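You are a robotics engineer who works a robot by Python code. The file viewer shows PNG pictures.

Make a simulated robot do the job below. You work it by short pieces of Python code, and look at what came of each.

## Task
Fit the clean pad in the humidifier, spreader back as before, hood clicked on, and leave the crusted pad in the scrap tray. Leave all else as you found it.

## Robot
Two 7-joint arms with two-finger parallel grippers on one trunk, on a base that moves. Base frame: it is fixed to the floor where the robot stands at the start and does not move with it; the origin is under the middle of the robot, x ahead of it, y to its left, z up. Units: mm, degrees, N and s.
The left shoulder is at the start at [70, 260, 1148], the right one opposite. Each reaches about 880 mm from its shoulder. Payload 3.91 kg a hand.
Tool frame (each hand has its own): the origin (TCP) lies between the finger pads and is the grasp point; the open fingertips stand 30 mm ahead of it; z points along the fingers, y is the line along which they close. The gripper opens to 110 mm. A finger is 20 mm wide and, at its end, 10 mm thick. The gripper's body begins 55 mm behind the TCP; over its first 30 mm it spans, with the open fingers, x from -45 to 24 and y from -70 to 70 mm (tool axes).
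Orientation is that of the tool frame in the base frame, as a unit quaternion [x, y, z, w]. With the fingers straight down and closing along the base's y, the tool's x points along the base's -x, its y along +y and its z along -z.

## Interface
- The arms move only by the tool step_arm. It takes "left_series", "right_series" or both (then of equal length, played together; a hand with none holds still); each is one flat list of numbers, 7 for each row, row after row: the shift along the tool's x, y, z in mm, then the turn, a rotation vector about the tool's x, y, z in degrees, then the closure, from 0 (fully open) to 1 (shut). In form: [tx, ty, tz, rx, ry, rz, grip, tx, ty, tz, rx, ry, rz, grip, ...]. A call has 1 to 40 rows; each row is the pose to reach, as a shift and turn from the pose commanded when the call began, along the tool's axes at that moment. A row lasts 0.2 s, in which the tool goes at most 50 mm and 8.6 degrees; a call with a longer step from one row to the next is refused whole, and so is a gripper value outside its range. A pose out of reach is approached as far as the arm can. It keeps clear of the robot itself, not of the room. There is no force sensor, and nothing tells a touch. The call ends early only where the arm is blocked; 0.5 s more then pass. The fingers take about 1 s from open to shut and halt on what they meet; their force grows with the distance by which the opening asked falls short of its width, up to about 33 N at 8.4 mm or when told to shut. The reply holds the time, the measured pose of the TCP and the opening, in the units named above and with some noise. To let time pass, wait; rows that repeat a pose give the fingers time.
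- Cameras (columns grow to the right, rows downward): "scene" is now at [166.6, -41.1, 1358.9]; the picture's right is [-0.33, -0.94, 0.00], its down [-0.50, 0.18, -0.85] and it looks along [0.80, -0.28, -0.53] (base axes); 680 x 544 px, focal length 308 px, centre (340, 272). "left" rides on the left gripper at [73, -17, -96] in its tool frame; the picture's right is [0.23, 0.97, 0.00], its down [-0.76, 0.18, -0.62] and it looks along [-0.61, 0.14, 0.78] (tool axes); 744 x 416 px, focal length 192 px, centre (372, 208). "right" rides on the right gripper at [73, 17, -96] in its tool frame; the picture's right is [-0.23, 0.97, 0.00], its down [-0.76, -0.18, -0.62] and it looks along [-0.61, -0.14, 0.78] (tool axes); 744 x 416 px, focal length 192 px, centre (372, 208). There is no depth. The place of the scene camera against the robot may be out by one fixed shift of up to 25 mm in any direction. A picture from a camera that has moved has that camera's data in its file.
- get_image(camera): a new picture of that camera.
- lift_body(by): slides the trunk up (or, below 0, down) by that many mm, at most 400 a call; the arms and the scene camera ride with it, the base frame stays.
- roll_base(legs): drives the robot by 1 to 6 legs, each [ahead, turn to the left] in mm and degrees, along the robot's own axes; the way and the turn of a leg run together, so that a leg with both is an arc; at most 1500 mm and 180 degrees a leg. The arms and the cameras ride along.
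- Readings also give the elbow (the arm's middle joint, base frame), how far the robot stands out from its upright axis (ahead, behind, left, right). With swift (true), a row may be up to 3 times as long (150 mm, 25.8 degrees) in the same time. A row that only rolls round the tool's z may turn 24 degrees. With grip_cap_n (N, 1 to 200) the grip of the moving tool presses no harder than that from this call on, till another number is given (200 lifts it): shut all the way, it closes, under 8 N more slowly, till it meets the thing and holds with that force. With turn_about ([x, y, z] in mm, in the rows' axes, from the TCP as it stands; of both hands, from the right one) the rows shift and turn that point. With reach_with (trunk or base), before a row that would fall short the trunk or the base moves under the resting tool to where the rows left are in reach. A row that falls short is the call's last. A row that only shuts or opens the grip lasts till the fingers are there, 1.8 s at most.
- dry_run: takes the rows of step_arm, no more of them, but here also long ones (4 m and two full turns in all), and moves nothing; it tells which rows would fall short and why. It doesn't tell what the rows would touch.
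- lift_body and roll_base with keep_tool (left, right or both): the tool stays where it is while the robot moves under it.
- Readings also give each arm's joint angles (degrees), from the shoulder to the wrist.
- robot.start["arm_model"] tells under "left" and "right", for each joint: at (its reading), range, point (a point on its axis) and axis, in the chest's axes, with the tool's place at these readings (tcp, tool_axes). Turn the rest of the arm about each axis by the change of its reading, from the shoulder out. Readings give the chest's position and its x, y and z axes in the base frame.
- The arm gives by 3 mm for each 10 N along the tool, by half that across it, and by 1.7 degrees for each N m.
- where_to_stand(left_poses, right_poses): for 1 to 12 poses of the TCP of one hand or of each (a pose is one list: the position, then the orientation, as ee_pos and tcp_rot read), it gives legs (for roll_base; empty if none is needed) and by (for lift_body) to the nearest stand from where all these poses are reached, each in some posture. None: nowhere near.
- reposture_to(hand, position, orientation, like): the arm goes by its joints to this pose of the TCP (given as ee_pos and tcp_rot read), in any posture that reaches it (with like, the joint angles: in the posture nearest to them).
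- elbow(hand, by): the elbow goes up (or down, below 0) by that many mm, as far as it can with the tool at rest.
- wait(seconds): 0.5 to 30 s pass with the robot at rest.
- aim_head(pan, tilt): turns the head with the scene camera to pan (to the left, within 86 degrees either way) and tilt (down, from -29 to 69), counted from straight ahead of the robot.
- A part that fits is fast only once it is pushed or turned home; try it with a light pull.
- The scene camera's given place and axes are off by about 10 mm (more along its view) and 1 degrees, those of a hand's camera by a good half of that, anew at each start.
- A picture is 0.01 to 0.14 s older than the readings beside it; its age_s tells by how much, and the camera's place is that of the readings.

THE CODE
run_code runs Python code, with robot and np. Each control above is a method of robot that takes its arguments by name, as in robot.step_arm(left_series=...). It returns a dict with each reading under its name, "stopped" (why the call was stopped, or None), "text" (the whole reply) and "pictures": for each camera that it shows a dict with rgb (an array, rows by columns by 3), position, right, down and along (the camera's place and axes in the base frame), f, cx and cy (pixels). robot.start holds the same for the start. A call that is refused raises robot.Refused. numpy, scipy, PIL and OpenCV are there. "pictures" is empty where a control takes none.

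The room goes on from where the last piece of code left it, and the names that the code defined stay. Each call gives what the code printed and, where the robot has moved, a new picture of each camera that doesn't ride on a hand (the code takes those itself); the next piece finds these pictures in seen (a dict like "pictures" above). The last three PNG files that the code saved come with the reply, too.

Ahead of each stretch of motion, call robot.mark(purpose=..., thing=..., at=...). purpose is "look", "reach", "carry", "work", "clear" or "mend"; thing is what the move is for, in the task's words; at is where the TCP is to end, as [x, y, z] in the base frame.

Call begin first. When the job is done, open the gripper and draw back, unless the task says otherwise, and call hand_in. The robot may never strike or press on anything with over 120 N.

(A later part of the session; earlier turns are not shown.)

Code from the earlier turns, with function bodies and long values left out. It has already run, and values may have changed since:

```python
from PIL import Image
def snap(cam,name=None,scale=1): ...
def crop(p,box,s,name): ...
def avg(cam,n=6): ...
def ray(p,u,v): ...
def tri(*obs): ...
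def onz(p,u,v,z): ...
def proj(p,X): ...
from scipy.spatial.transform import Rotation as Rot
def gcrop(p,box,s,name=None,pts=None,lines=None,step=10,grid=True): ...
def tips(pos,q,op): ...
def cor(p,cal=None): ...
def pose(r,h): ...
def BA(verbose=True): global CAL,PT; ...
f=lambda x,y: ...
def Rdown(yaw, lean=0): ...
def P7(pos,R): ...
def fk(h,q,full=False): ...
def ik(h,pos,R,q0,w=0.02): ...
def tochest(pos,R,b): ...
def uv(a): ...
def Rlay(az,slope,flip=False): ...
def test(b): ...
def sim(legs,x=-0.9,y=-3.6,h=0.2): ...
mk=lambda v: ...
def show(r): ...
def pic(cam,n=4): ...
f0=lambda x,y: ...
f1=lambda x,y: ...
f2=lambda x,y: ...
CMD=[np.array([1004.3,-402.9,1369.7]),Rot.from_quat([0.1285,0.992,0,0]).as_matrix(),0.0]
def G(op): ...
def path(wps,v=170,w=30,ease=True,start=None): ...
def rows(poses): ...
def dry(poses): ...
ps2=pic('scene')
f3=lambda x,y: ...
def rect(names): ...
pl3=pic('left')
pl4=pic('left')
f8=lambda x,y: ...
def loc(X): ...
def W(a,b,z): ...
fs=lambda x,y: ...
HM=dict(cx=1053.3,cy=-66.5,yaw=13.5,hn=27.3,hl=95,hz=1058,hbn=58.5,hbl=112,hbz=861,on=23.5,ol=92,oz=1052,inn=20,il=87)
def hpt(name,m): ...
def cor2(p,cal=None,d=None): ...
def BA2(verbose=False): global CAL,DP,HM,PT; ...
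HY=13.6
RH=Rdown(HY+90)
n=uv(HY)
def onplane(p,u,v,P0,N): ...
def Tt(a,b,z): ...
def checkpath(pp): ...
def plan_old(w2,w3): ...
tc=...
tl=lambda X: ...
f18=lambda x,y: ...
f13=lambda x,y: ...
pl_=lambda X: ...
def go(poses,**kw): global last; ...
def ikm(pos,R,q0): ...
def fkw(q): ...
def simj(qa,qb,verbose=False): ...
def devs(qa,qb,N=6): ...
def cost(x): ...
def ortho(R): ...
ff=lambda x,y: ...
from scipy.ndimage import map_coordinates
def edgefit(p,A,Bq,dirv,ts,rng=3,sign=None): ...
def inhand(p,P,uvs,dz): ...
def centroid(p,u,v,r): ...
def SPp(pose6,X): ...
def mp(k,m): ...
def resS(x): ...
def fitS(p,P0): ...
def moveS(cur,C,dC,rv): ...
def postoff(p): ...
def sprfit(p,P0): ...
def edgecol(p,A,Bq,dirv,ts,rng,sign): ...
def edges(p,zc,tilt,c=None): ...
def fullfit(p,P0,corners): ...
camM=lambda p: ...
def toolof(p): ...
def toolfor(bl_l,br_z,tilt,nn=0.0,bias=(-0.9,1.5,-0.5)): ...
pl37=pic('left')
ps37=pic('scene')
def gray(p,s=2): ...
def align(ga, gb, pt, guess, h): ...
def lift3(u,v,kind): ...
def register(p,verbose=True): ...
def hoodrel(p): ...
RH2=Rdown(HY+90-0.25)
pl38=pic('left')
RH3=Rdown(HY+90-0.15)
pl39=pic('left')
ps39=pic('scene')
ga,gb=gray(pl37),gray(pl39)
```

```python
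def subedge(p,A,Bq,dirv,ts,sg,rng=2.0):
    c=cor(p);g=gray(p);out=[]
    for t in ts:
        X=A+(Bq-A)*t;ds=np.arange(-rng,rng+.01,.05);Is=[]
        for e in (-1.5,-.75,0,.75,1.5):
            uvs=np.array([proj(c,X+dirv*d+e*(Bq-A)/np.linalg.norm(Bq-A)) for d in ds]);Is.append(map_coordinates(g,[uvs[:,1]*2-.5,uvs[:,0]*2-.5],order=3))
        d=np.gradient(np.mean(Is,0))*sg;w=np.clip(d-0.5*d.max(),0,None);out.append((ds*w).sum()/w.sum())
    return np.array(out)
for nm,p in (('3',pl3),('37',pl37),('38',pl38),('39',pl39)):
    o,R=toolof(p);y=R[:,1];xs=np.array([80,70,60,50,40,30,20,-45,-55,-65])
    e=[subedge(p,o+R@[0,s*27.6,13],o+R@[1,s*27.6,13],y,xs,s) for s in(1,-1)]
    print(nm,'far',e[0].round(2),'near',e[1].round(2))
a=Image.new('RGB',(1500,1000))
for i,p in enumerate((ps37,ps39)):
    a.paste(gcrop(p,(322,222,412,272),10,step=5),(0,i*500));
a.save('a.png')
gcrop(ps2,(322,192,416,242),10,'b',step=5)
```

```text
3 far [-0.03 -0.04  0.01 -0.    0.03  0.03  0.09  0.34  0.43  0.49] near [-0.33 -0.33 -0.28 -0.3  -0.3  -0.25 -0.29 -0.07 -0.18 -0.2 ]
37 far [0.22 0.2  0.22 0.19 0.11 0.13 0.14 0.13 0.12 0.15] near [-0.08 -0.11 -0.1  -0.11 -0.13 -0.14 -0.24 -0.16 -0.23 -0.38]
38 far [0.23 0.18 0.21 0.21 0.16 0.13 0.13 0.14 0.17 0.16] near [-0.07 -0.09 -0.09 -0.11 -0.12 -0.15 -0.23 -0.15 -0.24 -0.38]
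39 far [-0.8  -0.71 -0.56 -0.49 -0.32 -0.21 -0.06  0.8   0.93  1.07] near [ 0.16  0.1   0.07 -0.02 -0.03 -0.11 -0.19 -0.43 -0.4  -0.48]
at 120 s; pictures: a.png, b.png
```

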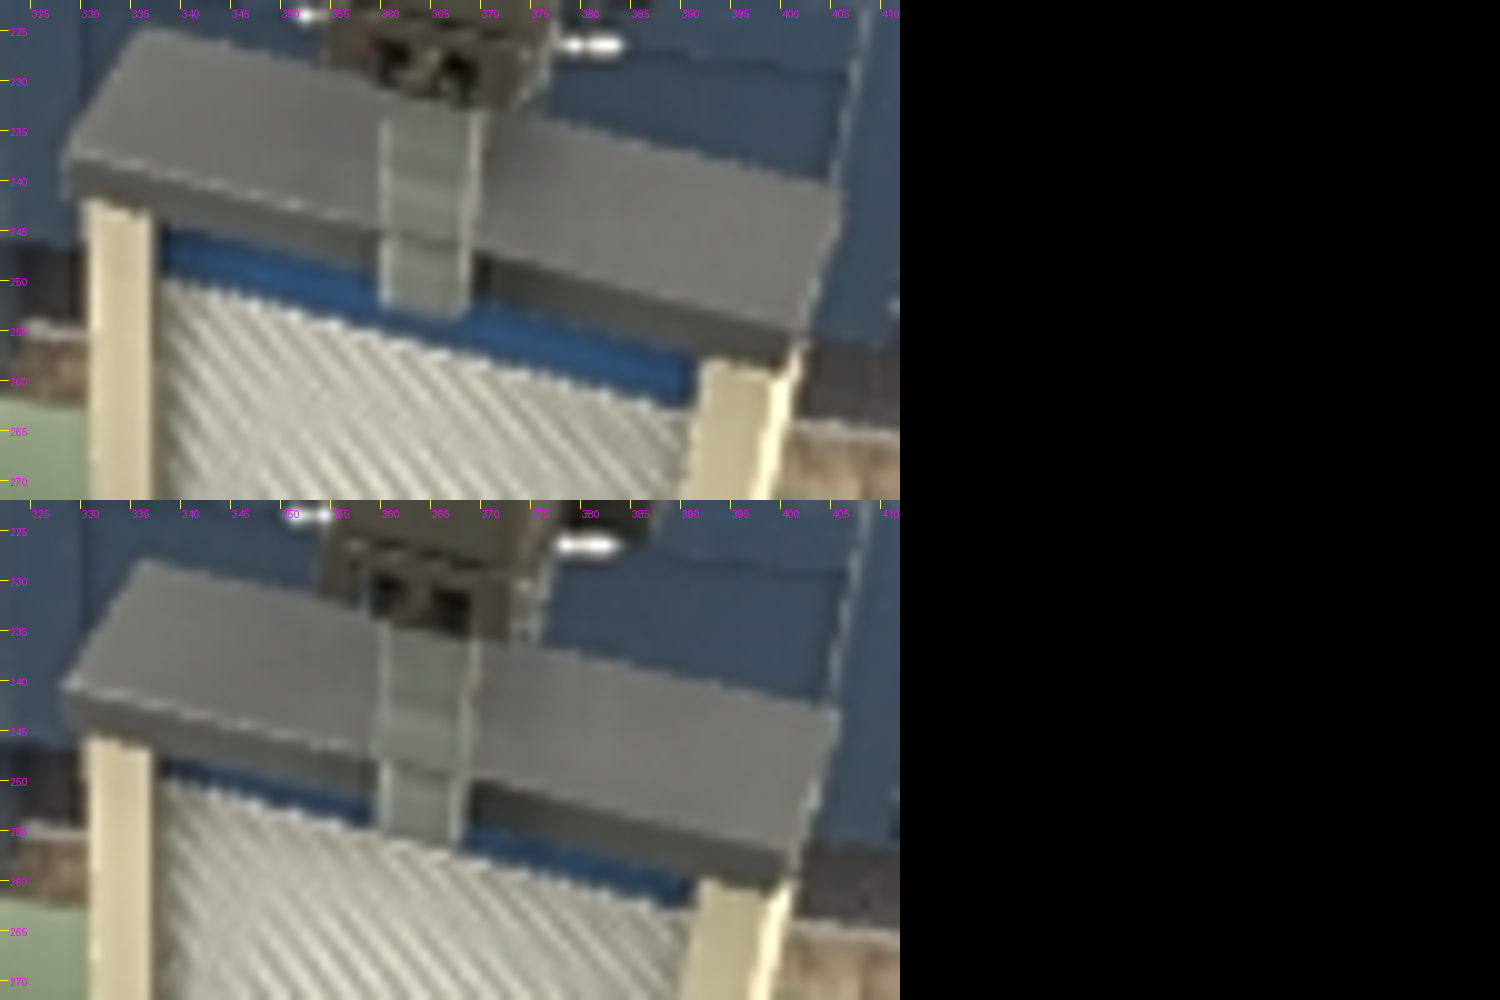

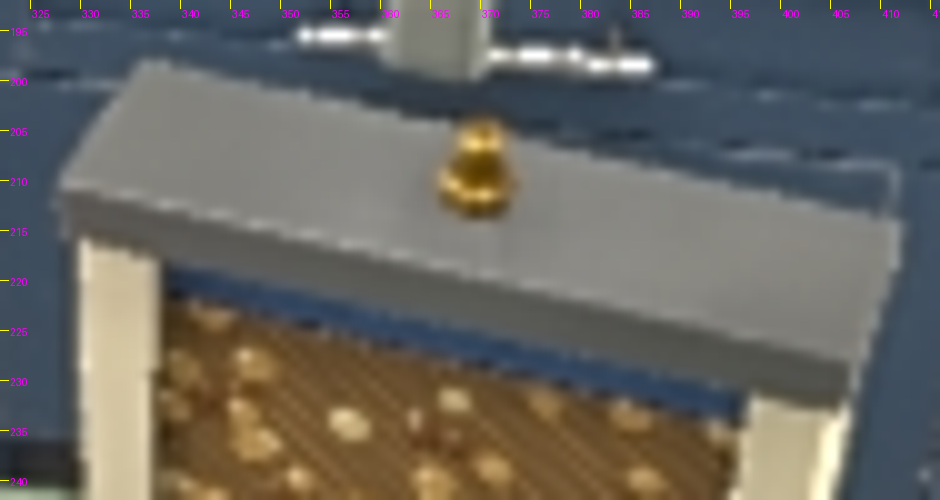

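```python
def hoodpose(p):
    o,R=toolof(p);y=R[:,1];xs=np.array([80,70,60,50,40,30,20,-45,-55,-65])
    f,nn=[subedge(p,o+R@[0,s*27.6,13],o+R@[1,s*27.6,13],y,xs,s) for s in(1,-1)]
    f3,n3=HREF;dzs=((f-nn)-(f3-n3))*106/55.2;k=np.polyfit(xs,dzs,1)
    cn=((f+nn)-(f3+n3))/2-dzs*15.5/106;kc=np.polyfit(xs,cn,1)
    d,rv=register(p)
    for e in (92,-92): print('end',e,'height over seat',round(d[2]+np.polyval(k,e)+e*np.radians(rv[0]),2),'n',round(d[0]+np.polyval(kc,e)-e*np.radians(rv[2])-20*np.radians(rv[1]),2))
o,R=toolof(pl3);xs=np.array([80,70,60,50,40,30,20,-45,-55,-65]);HREF=[subedge(pl3,o+R@[0,s*27.6,13],o+R@[1,s*27.6,13],R[:,1],xs,s) for s in(1,-1)]
hoodpose(pl39)
go(path([(W(-0.4,-3.2,1072.5),Rdown(HY+90+0.1),1),(W(-0.3,-3.3,1071),Rdown(HY+90+0.35),1)],v=2.5,w=0.5))
pl40=pic('left');ps40=pic('scene');hoodpose(pl40)
gcrop(ps40,(322,222,412,272),10,'b',step=5)
```

```text
52 x [-0.39  0.53  0.12 -0.05  0.02  0.03] sd [0.09 0.16 0.1  0.01 0.01 0.01] rms 0.92
tool vs first grip: nlz [-0.29 -0.71  2.91] rot [ 0.07 -0.26 -0.18]
end 92 height over seat 0.36 n 0.31
end -92 height over seat 5.42 n -0.68
t 122.3 loc [   0.8   -3.6 1072.5] err [ 1.1 -0.3  1.5] rot err nlz [ 0.59  0.18 -0.14] open 55.6 q [94.6, 47.3, -120.5, 71.4, -65.6, 11.1, 54.2] elb [851.6, 14.7, 1427.4]
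52 x [ 0.27  0.33  0.52 -0.16  0.12 -0.11] sd [0.1  0.15 0.1  0.01 0.01 0.01] rms 0.68
tool vs first grip: nlz [ 0.34 -1.21  1.86] rot [ 0.57 -0.11  0.24]
end 92 height over seat 0.13 n 0.23
end -92 height over seat 3.51 n 0.55
at 122 s; pictures: scene, b.png
```

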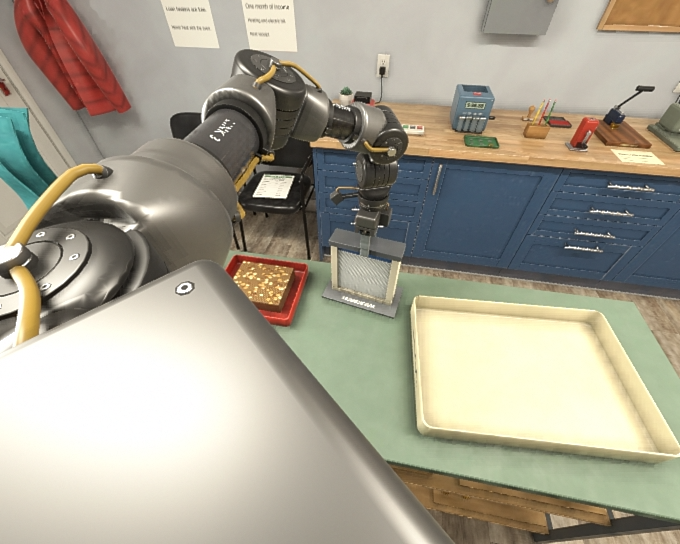

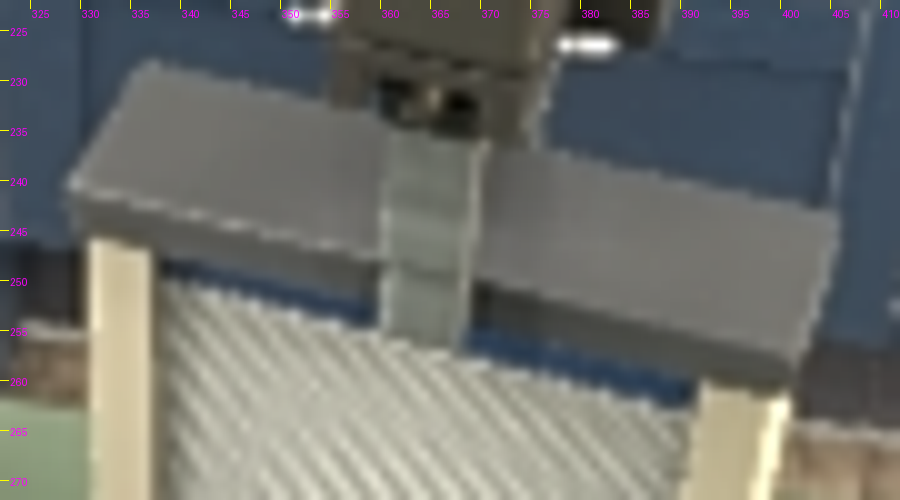

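```python
RP=Rot.from_rotvec(1.6*n,degrees=True).as_matrix()@Rdown(HY+90+0.1)
go(path([(W(-0.5,-3.5,1069.5),RP,1),(W(-0.5,-3.5,1062.5),RP,1)],v=10,w=3))
pl41=pic('left');ps41=pic('scene');hoodpose(pl41)
gcrop(ps41,(322,222,412,272),10,'b',step=5)
```

```text
t 124.5 loc [  -0.7   -3.  1070. ] err [-0.2  0.5  7.5] rot err nlz [ 0.21  0.11 -0.05] open 55.6 q [94.2, 46.2, -120.7, 70.4, -66.2, 10.9, 54.2] elb [856.1, 8.5, 1427.0]
51 x [-1.61  0.4   0.26 -0.16  0.11 -0.07] sd [0.1  0.17 0.11 0.01 0.01 0.01] rms 0.94
tool vs first grip: nlz [ 0.01 -1.94 -0.05] rot [ 1.75 -0.08  0.16]
end 92 height over seat 0.13 n 0.02
end -92 height over seat -0.3 n 0.09
at 125 s; pictures: scene, b.png
```

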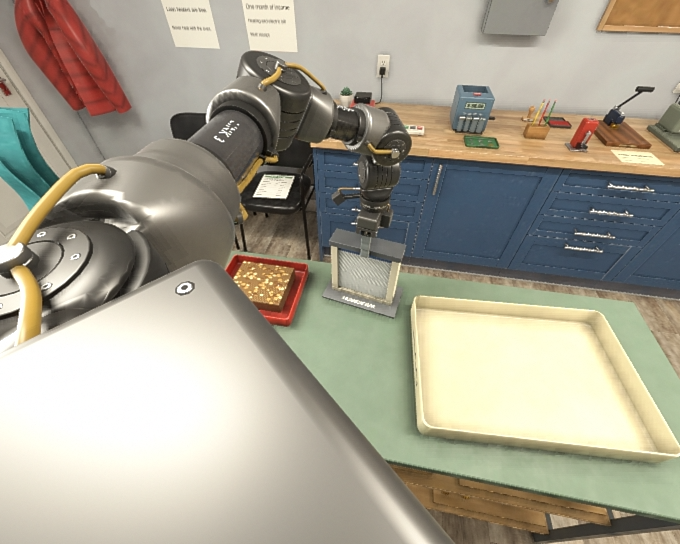

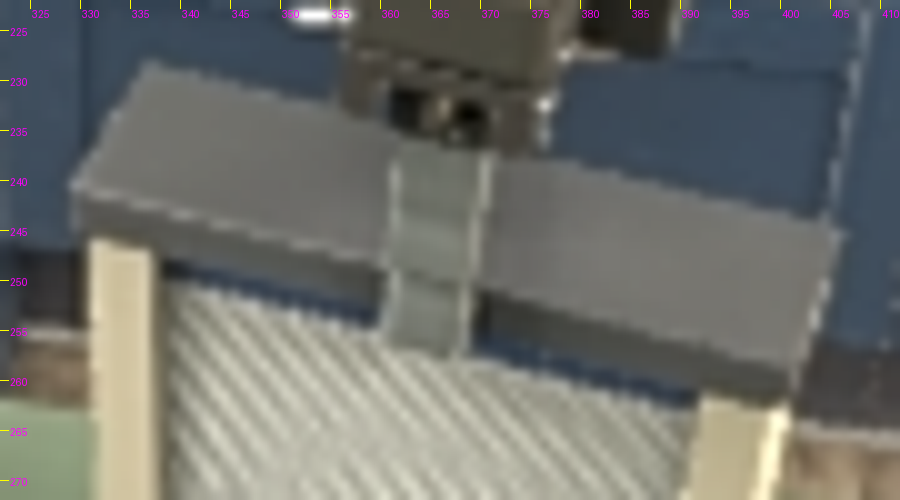

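```python
go(path([(W(-0.5,-3.3,1070),RP,1)],v=20))
w=(W(-0.5,-3.3,1070),RP,1.0)
go([w,w]+path([(W(-0.5,-3.3,1077),RP,1)],v=10),grip_cap_n=3)
pl42=pic('left');ps42=pic('scene');d,rv=register(pl42)
o,R=toolof(pl42);y=R[:,1]
for zz in (13,16,19):
    f,nn=[subedge(pl42,o+R@[0,s*27.6,zz],o+R@[1,s*27.6,zz],y,xs,s,rng=3.5) for s in(1,-1)]
    dzs=((f-nn)-(HREF[0]-HREF[1]))*(93+zz)/55.2-(zz-13);k=np.polyfit(xs,dzs,1)
    print(zz,'ends over seat',[round(d[2]+np.polyval(k,e)+e*np.radians(rv[0]),2) for e in(92,-92)])
a=Image.new('RGB',(1600,1080));a.paste(gcrop(pl41,(300,0,500,270),4),(0,0));a.paste(gcrop(pl42,(300,0,500,270),4),(800,0));a.save('a.png')
a=Image.new('RGB',(900,1000))
for i,p in enumerate((ps41,ps42)): a.paste(gcrop(p,(322,222,412,272),10,step=5),(0,i*500))
a.save('b.png')
```

```text
t 125.4 loc [  -0.7   -3.  1070. ] err [-0.2  0.3  0. ] rot err nlz [ 0.21  0.11 -0.05] open 55.6 q [94.4, 46.5, -120.5, 71.1, -66.4, 10.5, 54.5] elb [856.1, 9.9, 1427.9]
t 127.9 loc [   0.8   -3.5 1076.9] err [ 1.3 -0.2 -0.1] rot err nlz [ 0.21  0.11 -0.05] open 55.8 q [95.2, 46.8, -120.3, 71.6, -67.2, 10.5, 54.6] elb [854.7, 15.7, 1432.3]
52 x [-0.16 -0.8   0.19 -0.1   0.04 -0.06] sd [0.1  0.18 0.11 0.01 0.01 0.01] rms 1.15
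tool vs first grip: nlz [-0.18 -1.59  6.47] rot [ 1.75 -0.1   0.17]
13 ends over seat [np.float64(4.57), np.float64(4.16)]
16 ends over seat [np.float64(4.36), np.float64(4.38)]
19 ends over seat [np.float64(4.52), np.float64(4.19)]
at 128 s; pictures: scene, a.png, b.png
```

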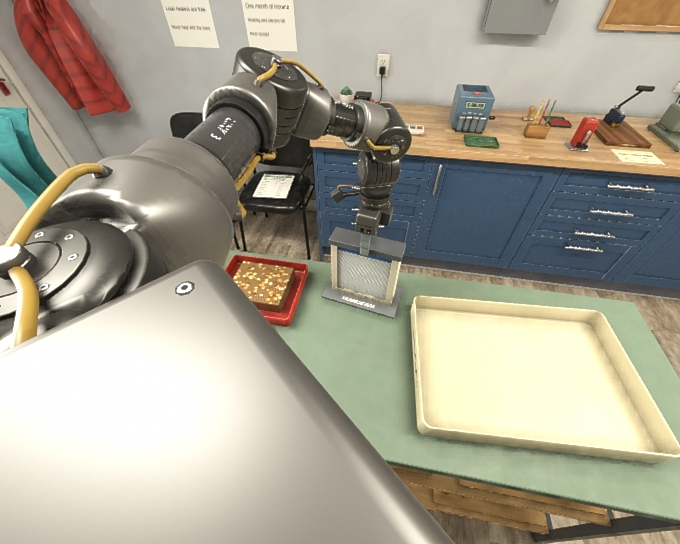

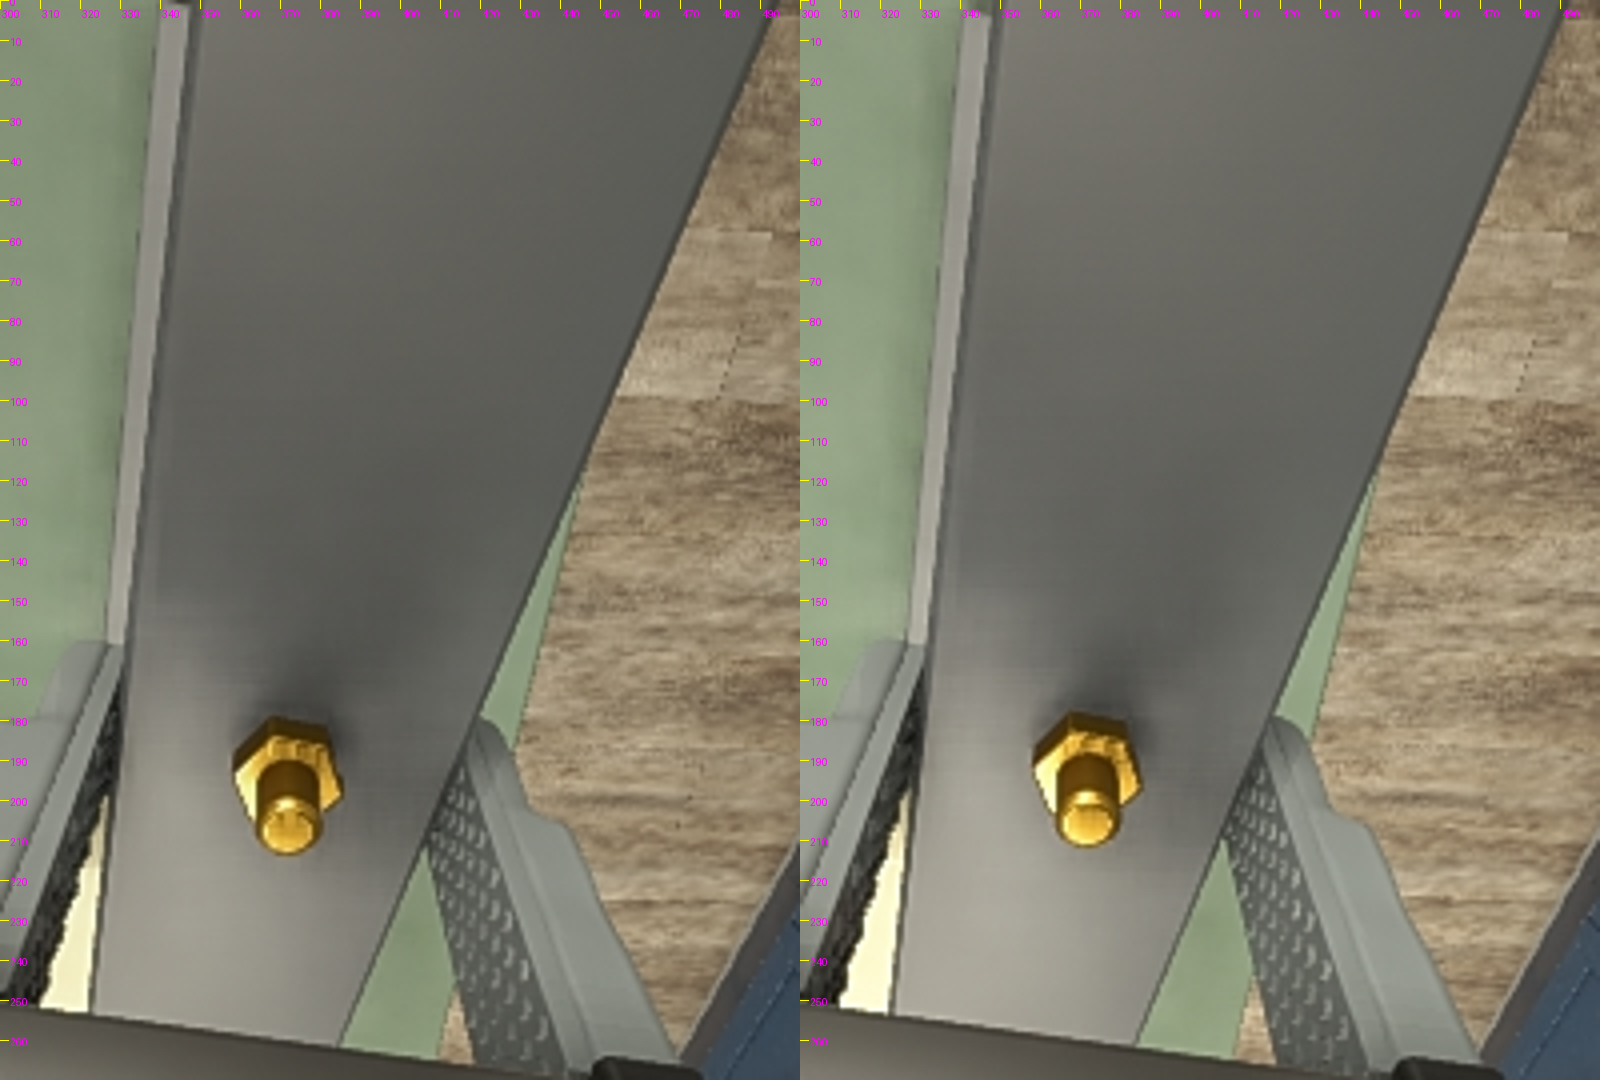

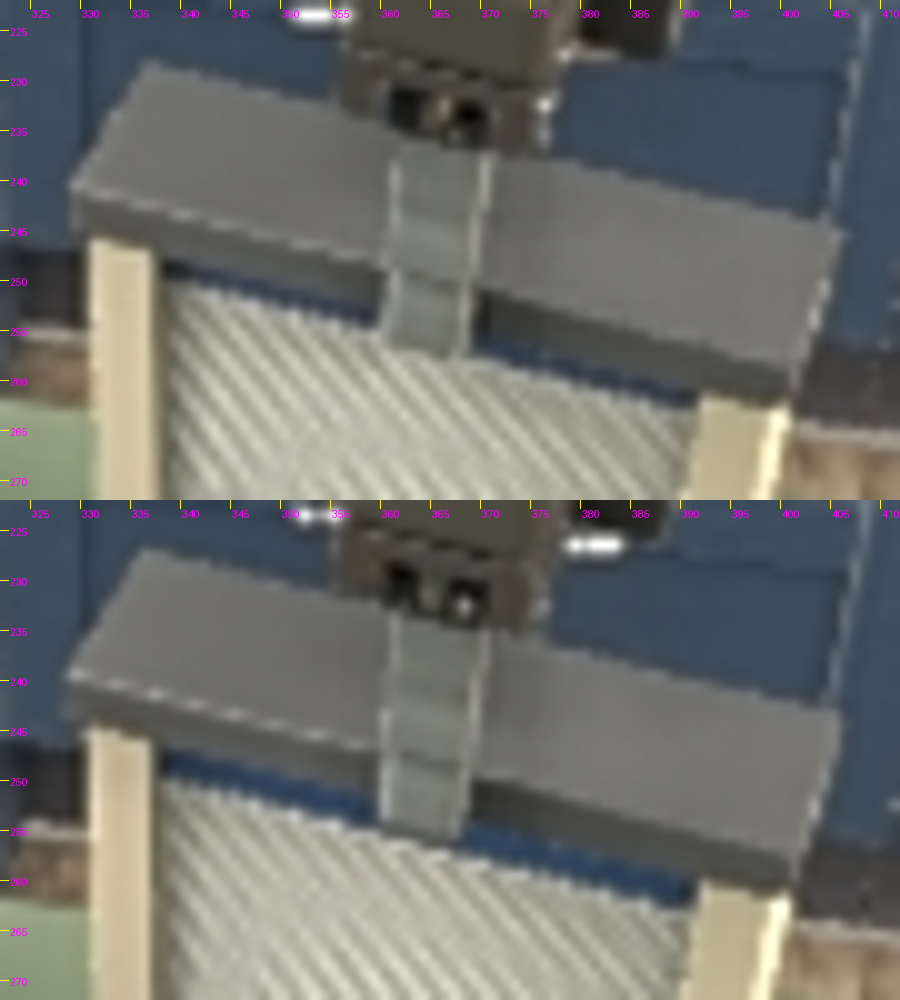

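```python
robot.mark(purpose='mend',thing='hood',at=[1052,-70,1081])
w=(CMD[0].copy(),RP,1.0)
pp=[w,w,w]+path([(W(-0.5,-3.3,1097),RP,1)],v=50)
pp+=path([(W(-0.5,-3.3,1081.5),RP,1)],v=35,start=pp[-1])
go(pp,grip_cap_n=200)
def hoodpose(p,zz=15):
    o,R=toolof(p);y=R[:,1]
    f,nn=[subedge(p,o+R@[0,s*27.6,zz],o+R@[1,s*27.6,zz],y,xs,s,rng=2.5) for s in(1,-1)]
    f3,n3=HREF;dw=((f-nn)-(f3-n3))*(93+zz)/55.2;k=np.polyfit(xs,dw-(zz-13),1)
    cn=((f+nn)-(f3+n3))/2-dw*15.5/(93+zz);kc=np.polyfit(xs,cn,1)
    d,rv=register(p)
    for e in (92,-92): print('end',e,'height over seat',round(d[2]+np.polyval(k,e)+e*np.radians(rv[0]),2),'n',round(d[0]+np.polyval(kc,e)-e*np.radians(rv[2])-22*np.radians(rv[1]),2))
    # lengthwise, from the nipple's base
    x=align(gray(pl3),gray(p),(371,192),(np.array([371.5,189.]),np.eye(2)),11)[0]
    o3,R3=toolof(pl3);a3=R3.T@(onplane(cor(pl3),371,192,o3+R3@[0,0,9],R3[:,2])-o3);zt=9-np.polyval(k,0)
    a=R.T@(onplane(cor(p),*x,o+R@[0,0,zt],R[:,2])-o)
    print('l',round(d[1]+(a-a3)[0]+zt*np.radians(rv[0])+17*(k[0]+np.radians(rv[0])),2))
print('seated');hoodpose(pl41,13)
pl43=pic('left');print('now');hoodpose(pl43)
```

```text
t 130.6 loc [   0.5   -3.7 1081.5] err [ 1.  -0.4  0. ] rot err nlz [ 0.23  0.27 -0.05] open 55.4 q [96.4, 46.6, -121.8, 71.9, -66.9, 11.5, 55.0] elb [850.6, 12.4, 1435.6]
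seated
51 x [-1.61  0.4   0.26 -0.16  0.11 -0.07] sd [0.1  0.17 0.11 0.01 0.01 0.01] rms 0.94
tool vs first grip: nlz [ 0.01 -1.94 -0.05] rot [ 1.75 -0.08  0.16]
end 92 height over seat 0.13 n 0.02
end -92 height over seat -0.3 n 0.1
l 0.33
now
52 x [-0.98  0.06  1.05 -0.04  0.   -0.05] sd [0.11 0.18 0.11 0.01 0.01 0.01] rms 0.92
tool vs first grip: nlz [ 0.42 -2.08 10.74] rot [ 1.73 -0.04  0.16]
end 92 height over seat 8.65 n 0.38
end -92 height over seat 8.62 n 0.48
l -0.07
at 131 s; pictures: scene
```

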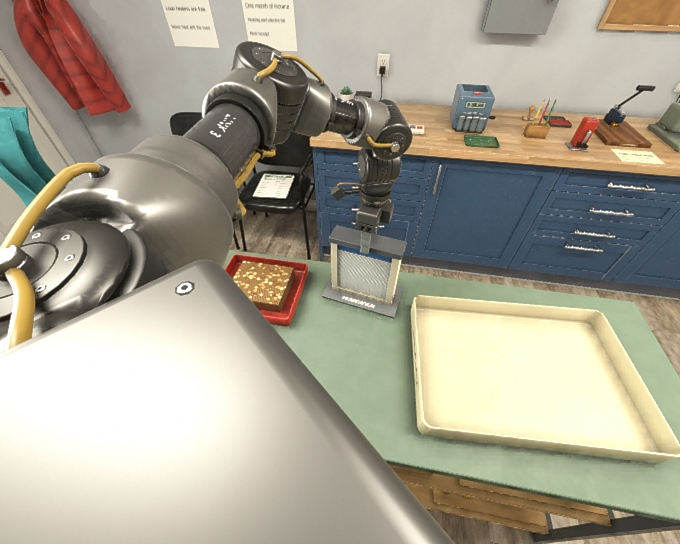

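```python
robot.mark(purpose='work',thing='hood',at=[1052,-70,1064])
go(path([(W(-0.8,-3.2,1080),RP,1),(W(-0.8,-3.2,1075),RP,1)],v=12))
pl44=pic('left');hoodpose(pl44)
```

```text
t 132.0 loc [  -1.5   -2.6 1075.3] err [-0.7  0.6  0.3] rot err nlz [ 0.19 -0.05 -0.05] open 55.4 q [95.7, 47.0, -121.6, 72.4, -66.2, 10.7, 55.2] elb [852.6, 12.5, 1432.2]
52 x [-1.16  0.54 -0.32  0.    0.11 -0.1 ] sd [0.1  0.17 0.11 0.01 0.01 0.01] rms 1.17
tool vs first grip: nlz [-0.75 -1.06  4.28] rot [ 1.69 -0.27  0.1 ]
end 92 height over seat 2.09 n -0.58
end -92 height over seat 2.25 n -0.71
l 0.93
at 132 s; pictures: scene
```

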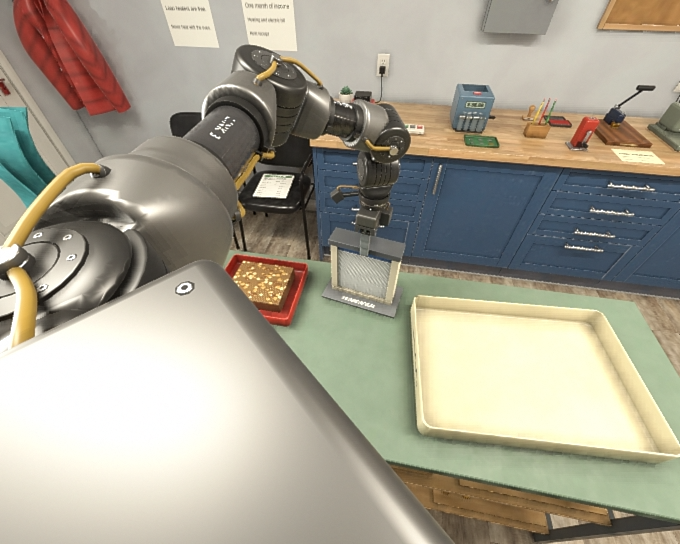

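```python
pp=path([(W(-0.55,-3.4,1071),RP,1),(W(-0.55,-3.4,1062),RP,1)],v=14);pp+=[pp[-1]]
go(pp)
pl45=pic('left');hoodpose(pl45)
```

```text
t 134.0 loc [  -0.4   -3.5 1072.2] err [ 0.1 -0.1 10.2] rot err nlz [ 0.28  0.02 -0.05] open 55.6 q [94.9, 46.1, -121.5, 70.4, -66.0, 11.4, 54.3] elb [856.6, 11.1, 1430.3]
52 x [-1.48  1.25 -0.3  -0.07 -0.03 -0.14] sd [0.1  0.17 0.12 0.01 0.01 0.01] rms 1.13
tool vs first grip: nlz [-0.02 -1.77  2.1 ] rot [ 1.74 -0.15  0.16]
end 92 height over seat 0.04 n 0.04
end -92 height over seat -0.03 n 0.08
l 0.24
at 134 s; pictures: scene
```

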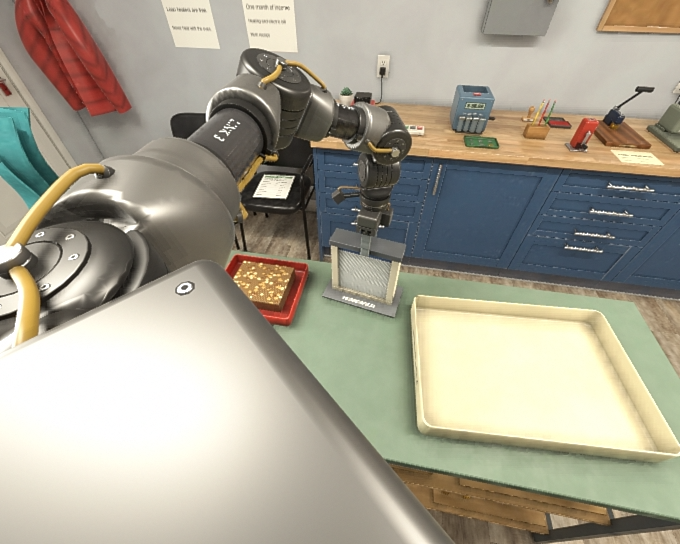

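```python
go(path([(W(-0.55,-3.4,1072),RP,1)],v=20)+[(W(-0.55,-3.4,z),RP,1.0) for z in (1072.8,1073.4,1073.8)])
pl46=pic('left');hoodpose(pl46)
```

```text
t 135.7 loc [  -0.3   -3.5 1072.2] err [ 0.2 -0.1 -1.6] rot err nlz [ 0.21  0.11 -0.05] open 55.3 q [95.2, 46.7, -121.1, 71.9, -66.4, 10.6, 55.0] elb [853.3, 17.2, 1428.6]
52 x [-1.42  1.33 -0.39 -0.1  -0.04 -0.14] sd [0.1  0.17 0.11 0.01 0.01 0.01] rms 1.14
tool vs first grip: nlz [-0.01 -1.77  2.1 ] rot [ 1.75 -0.14  0.16]
end 92 height over seat 0.02 n 0.03
end -92 height over seat 0.02 n 0.06
l 0.25
at 136 s; pictures: scene
```

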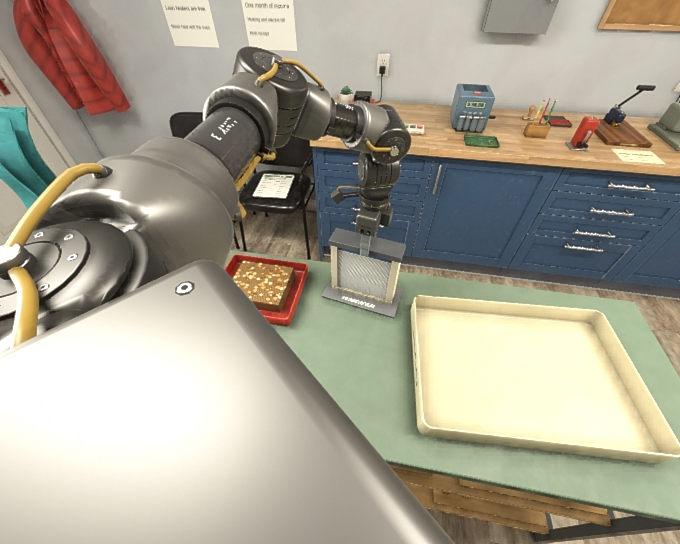

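```python
robot.mark(purpose='clear',thing='hood',at=[float(x) for x in W(-130,0,1220).round()])
go([(W(-0.55,-3.4,1072.7),RP,G(78))])
pl47=pic('left')
go(path([(W(-0.55,-4,1125),RP,G(95)),(W(-50,-2,1190),RH,0),(W(-130,0,1220),RH,0)],v=160))
pl48=pic('left');ps48=pic('scene')
hh=[hpt('h'+s_,HM) for s_ in('NL','FL','FR','NR')]+[hpt('hb'+s_,HM) for s_ in('NL','FL','FR','NR')]
gcrop(cor(pl48),(250,0,600,270),4,'a',step=20,pts=hh)
gcrop(cor(ps48),(200,200,450,400),6,'b',step=20,pts=tc)
gcrop(pl48,(0,0,744,416),2,'c',step=50)
```

```text
t 136.5 loc [   0.4   -2.5 1072.3] err [ 1.   0.9 -0.4] rot err nlz [ 0.21  0.11 -0.05] open 77.5 q [95.2, 46.5, -121.1, 71.4, -66.4, 10.8, 54.8] elb [856.0, 12.3, 1428.8]
t 139.0 loc [-128.9    0.8 1221. ] err [1.1 0.8 1. ] rot err nlz [-0.16  0.02 -0.04] open 109.6 q [124.8, 59.0, -126.4, 114.6, -77.6, 13.2, 79.9] elb [781.1, 86.7, 1530.1]
at 139 s; pictures: scene, a.png, b.png, c.png
```

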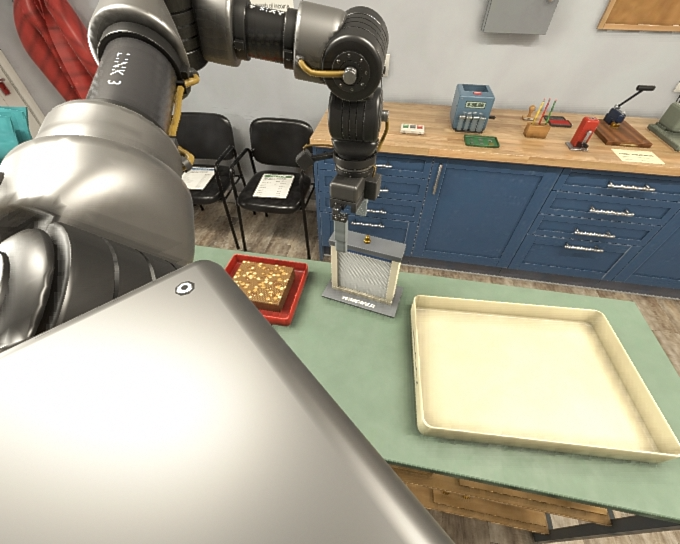

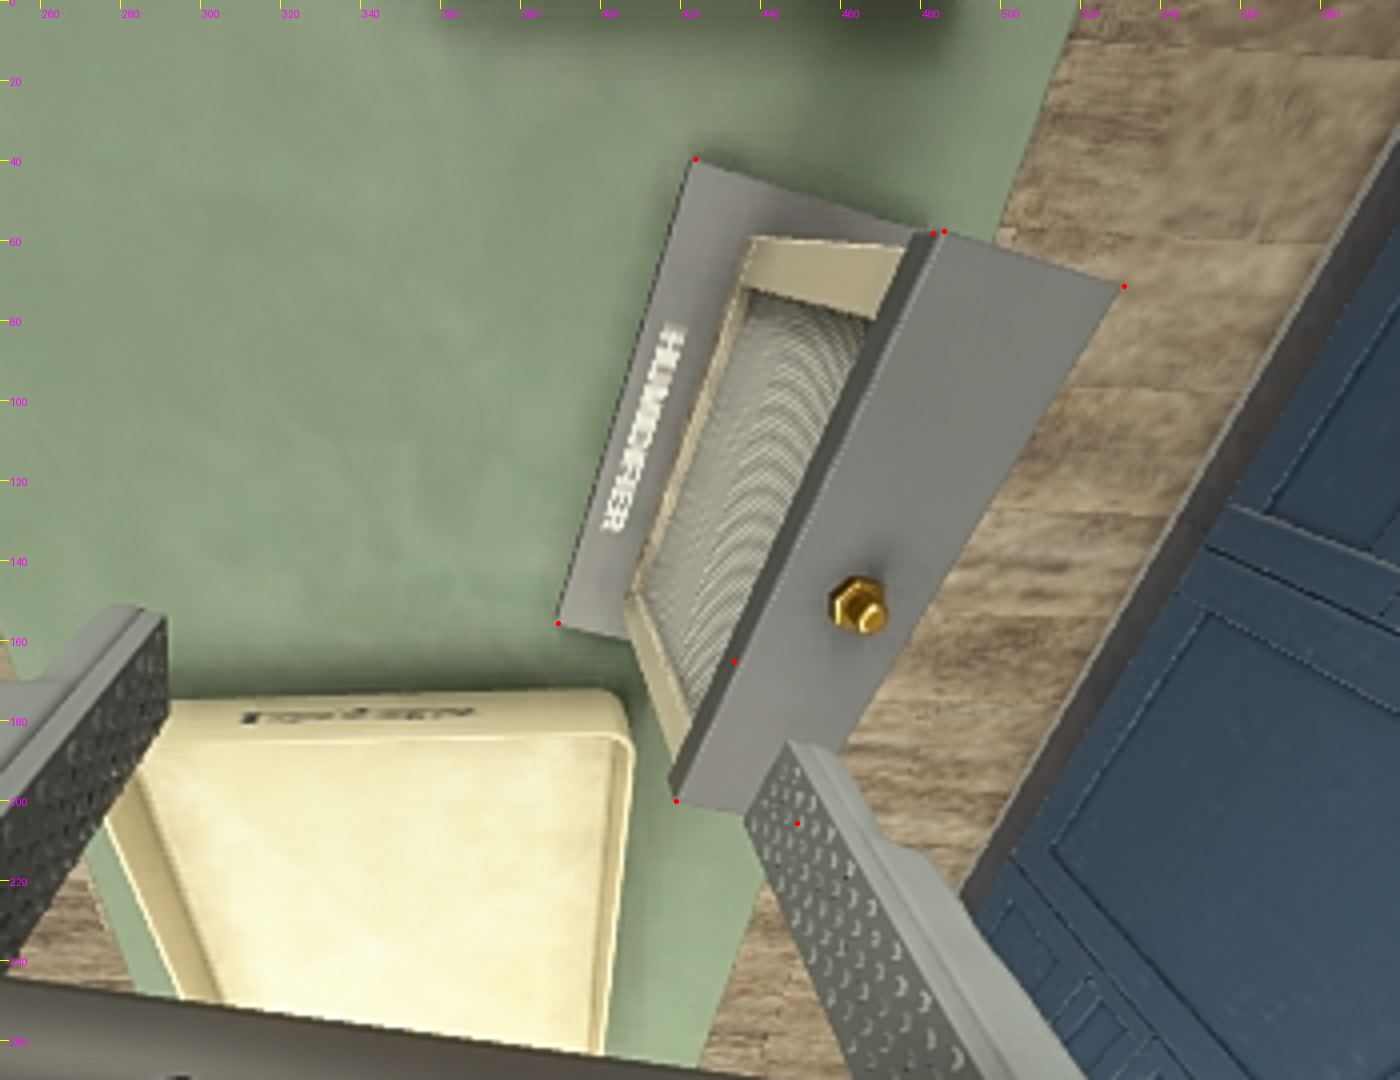

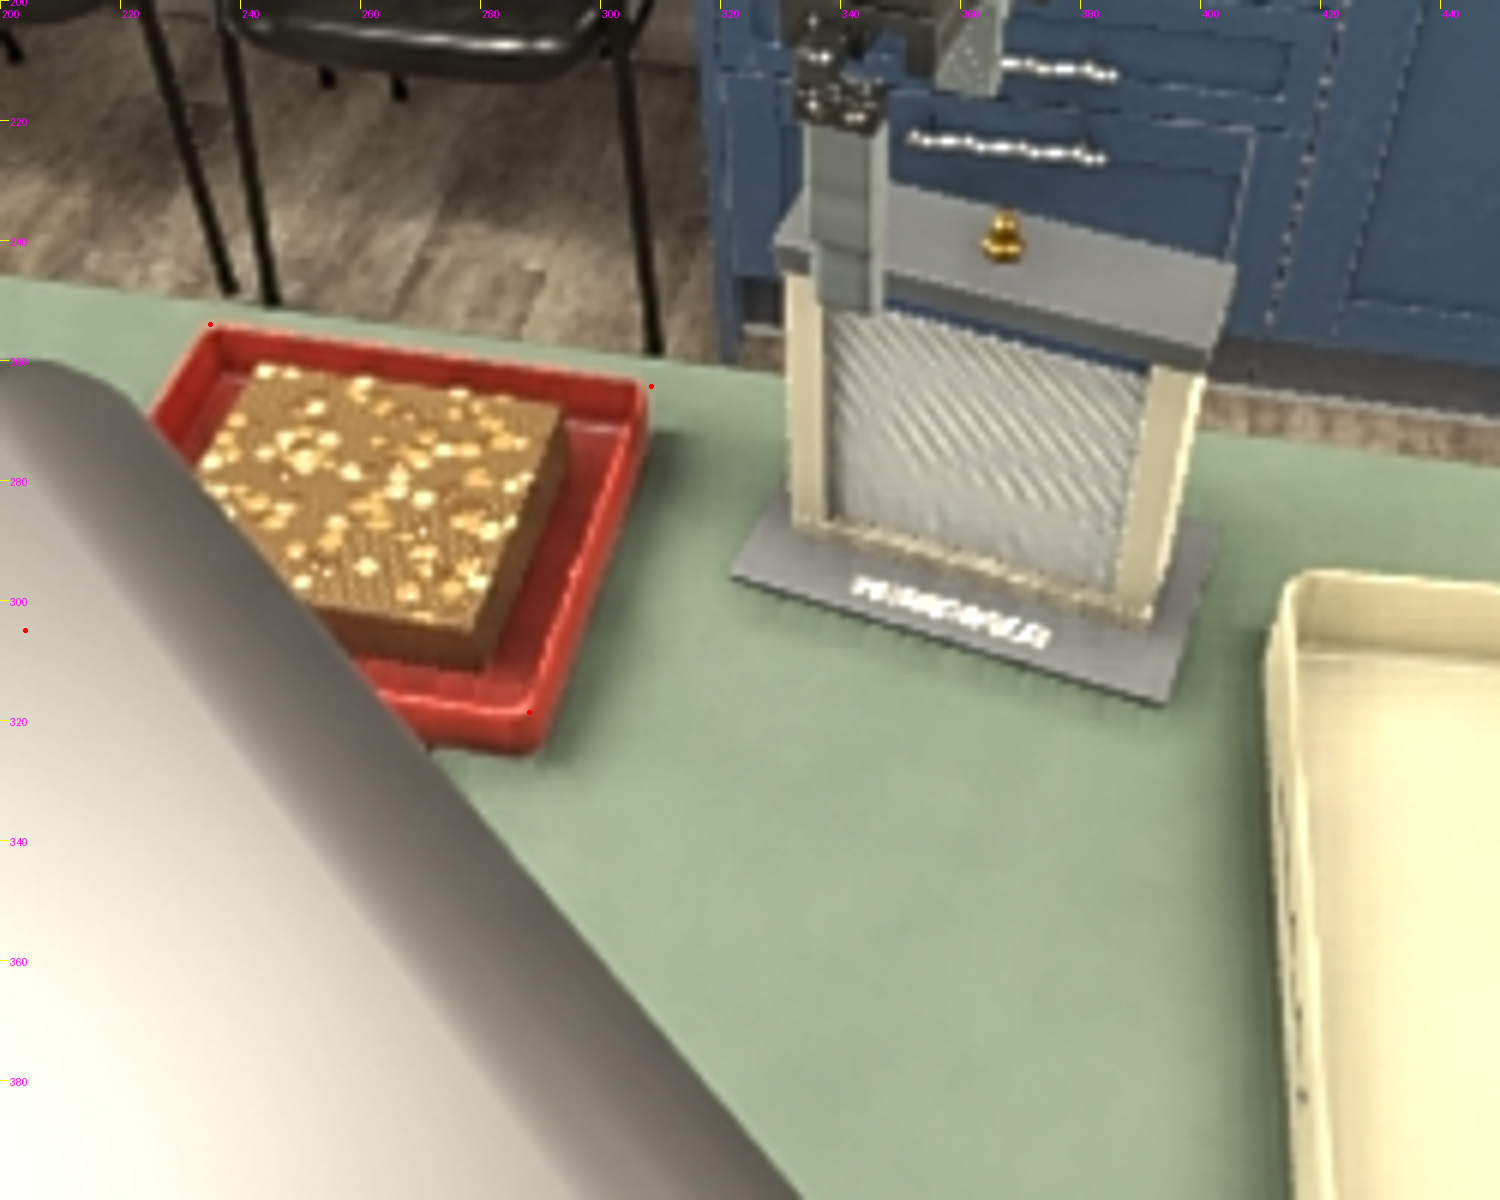

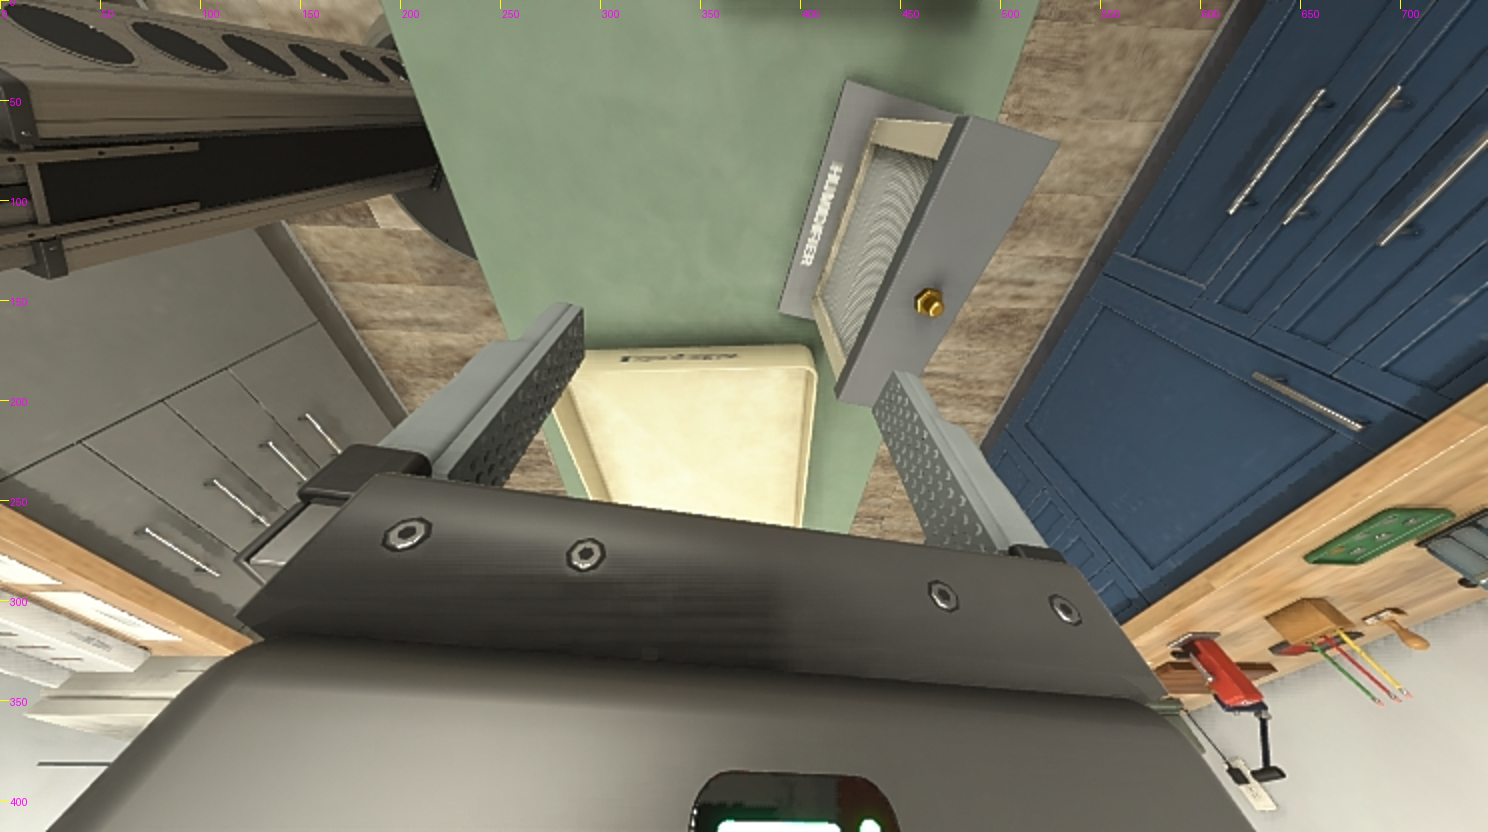

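Request:
hand_in()

```text
Handed in.
```

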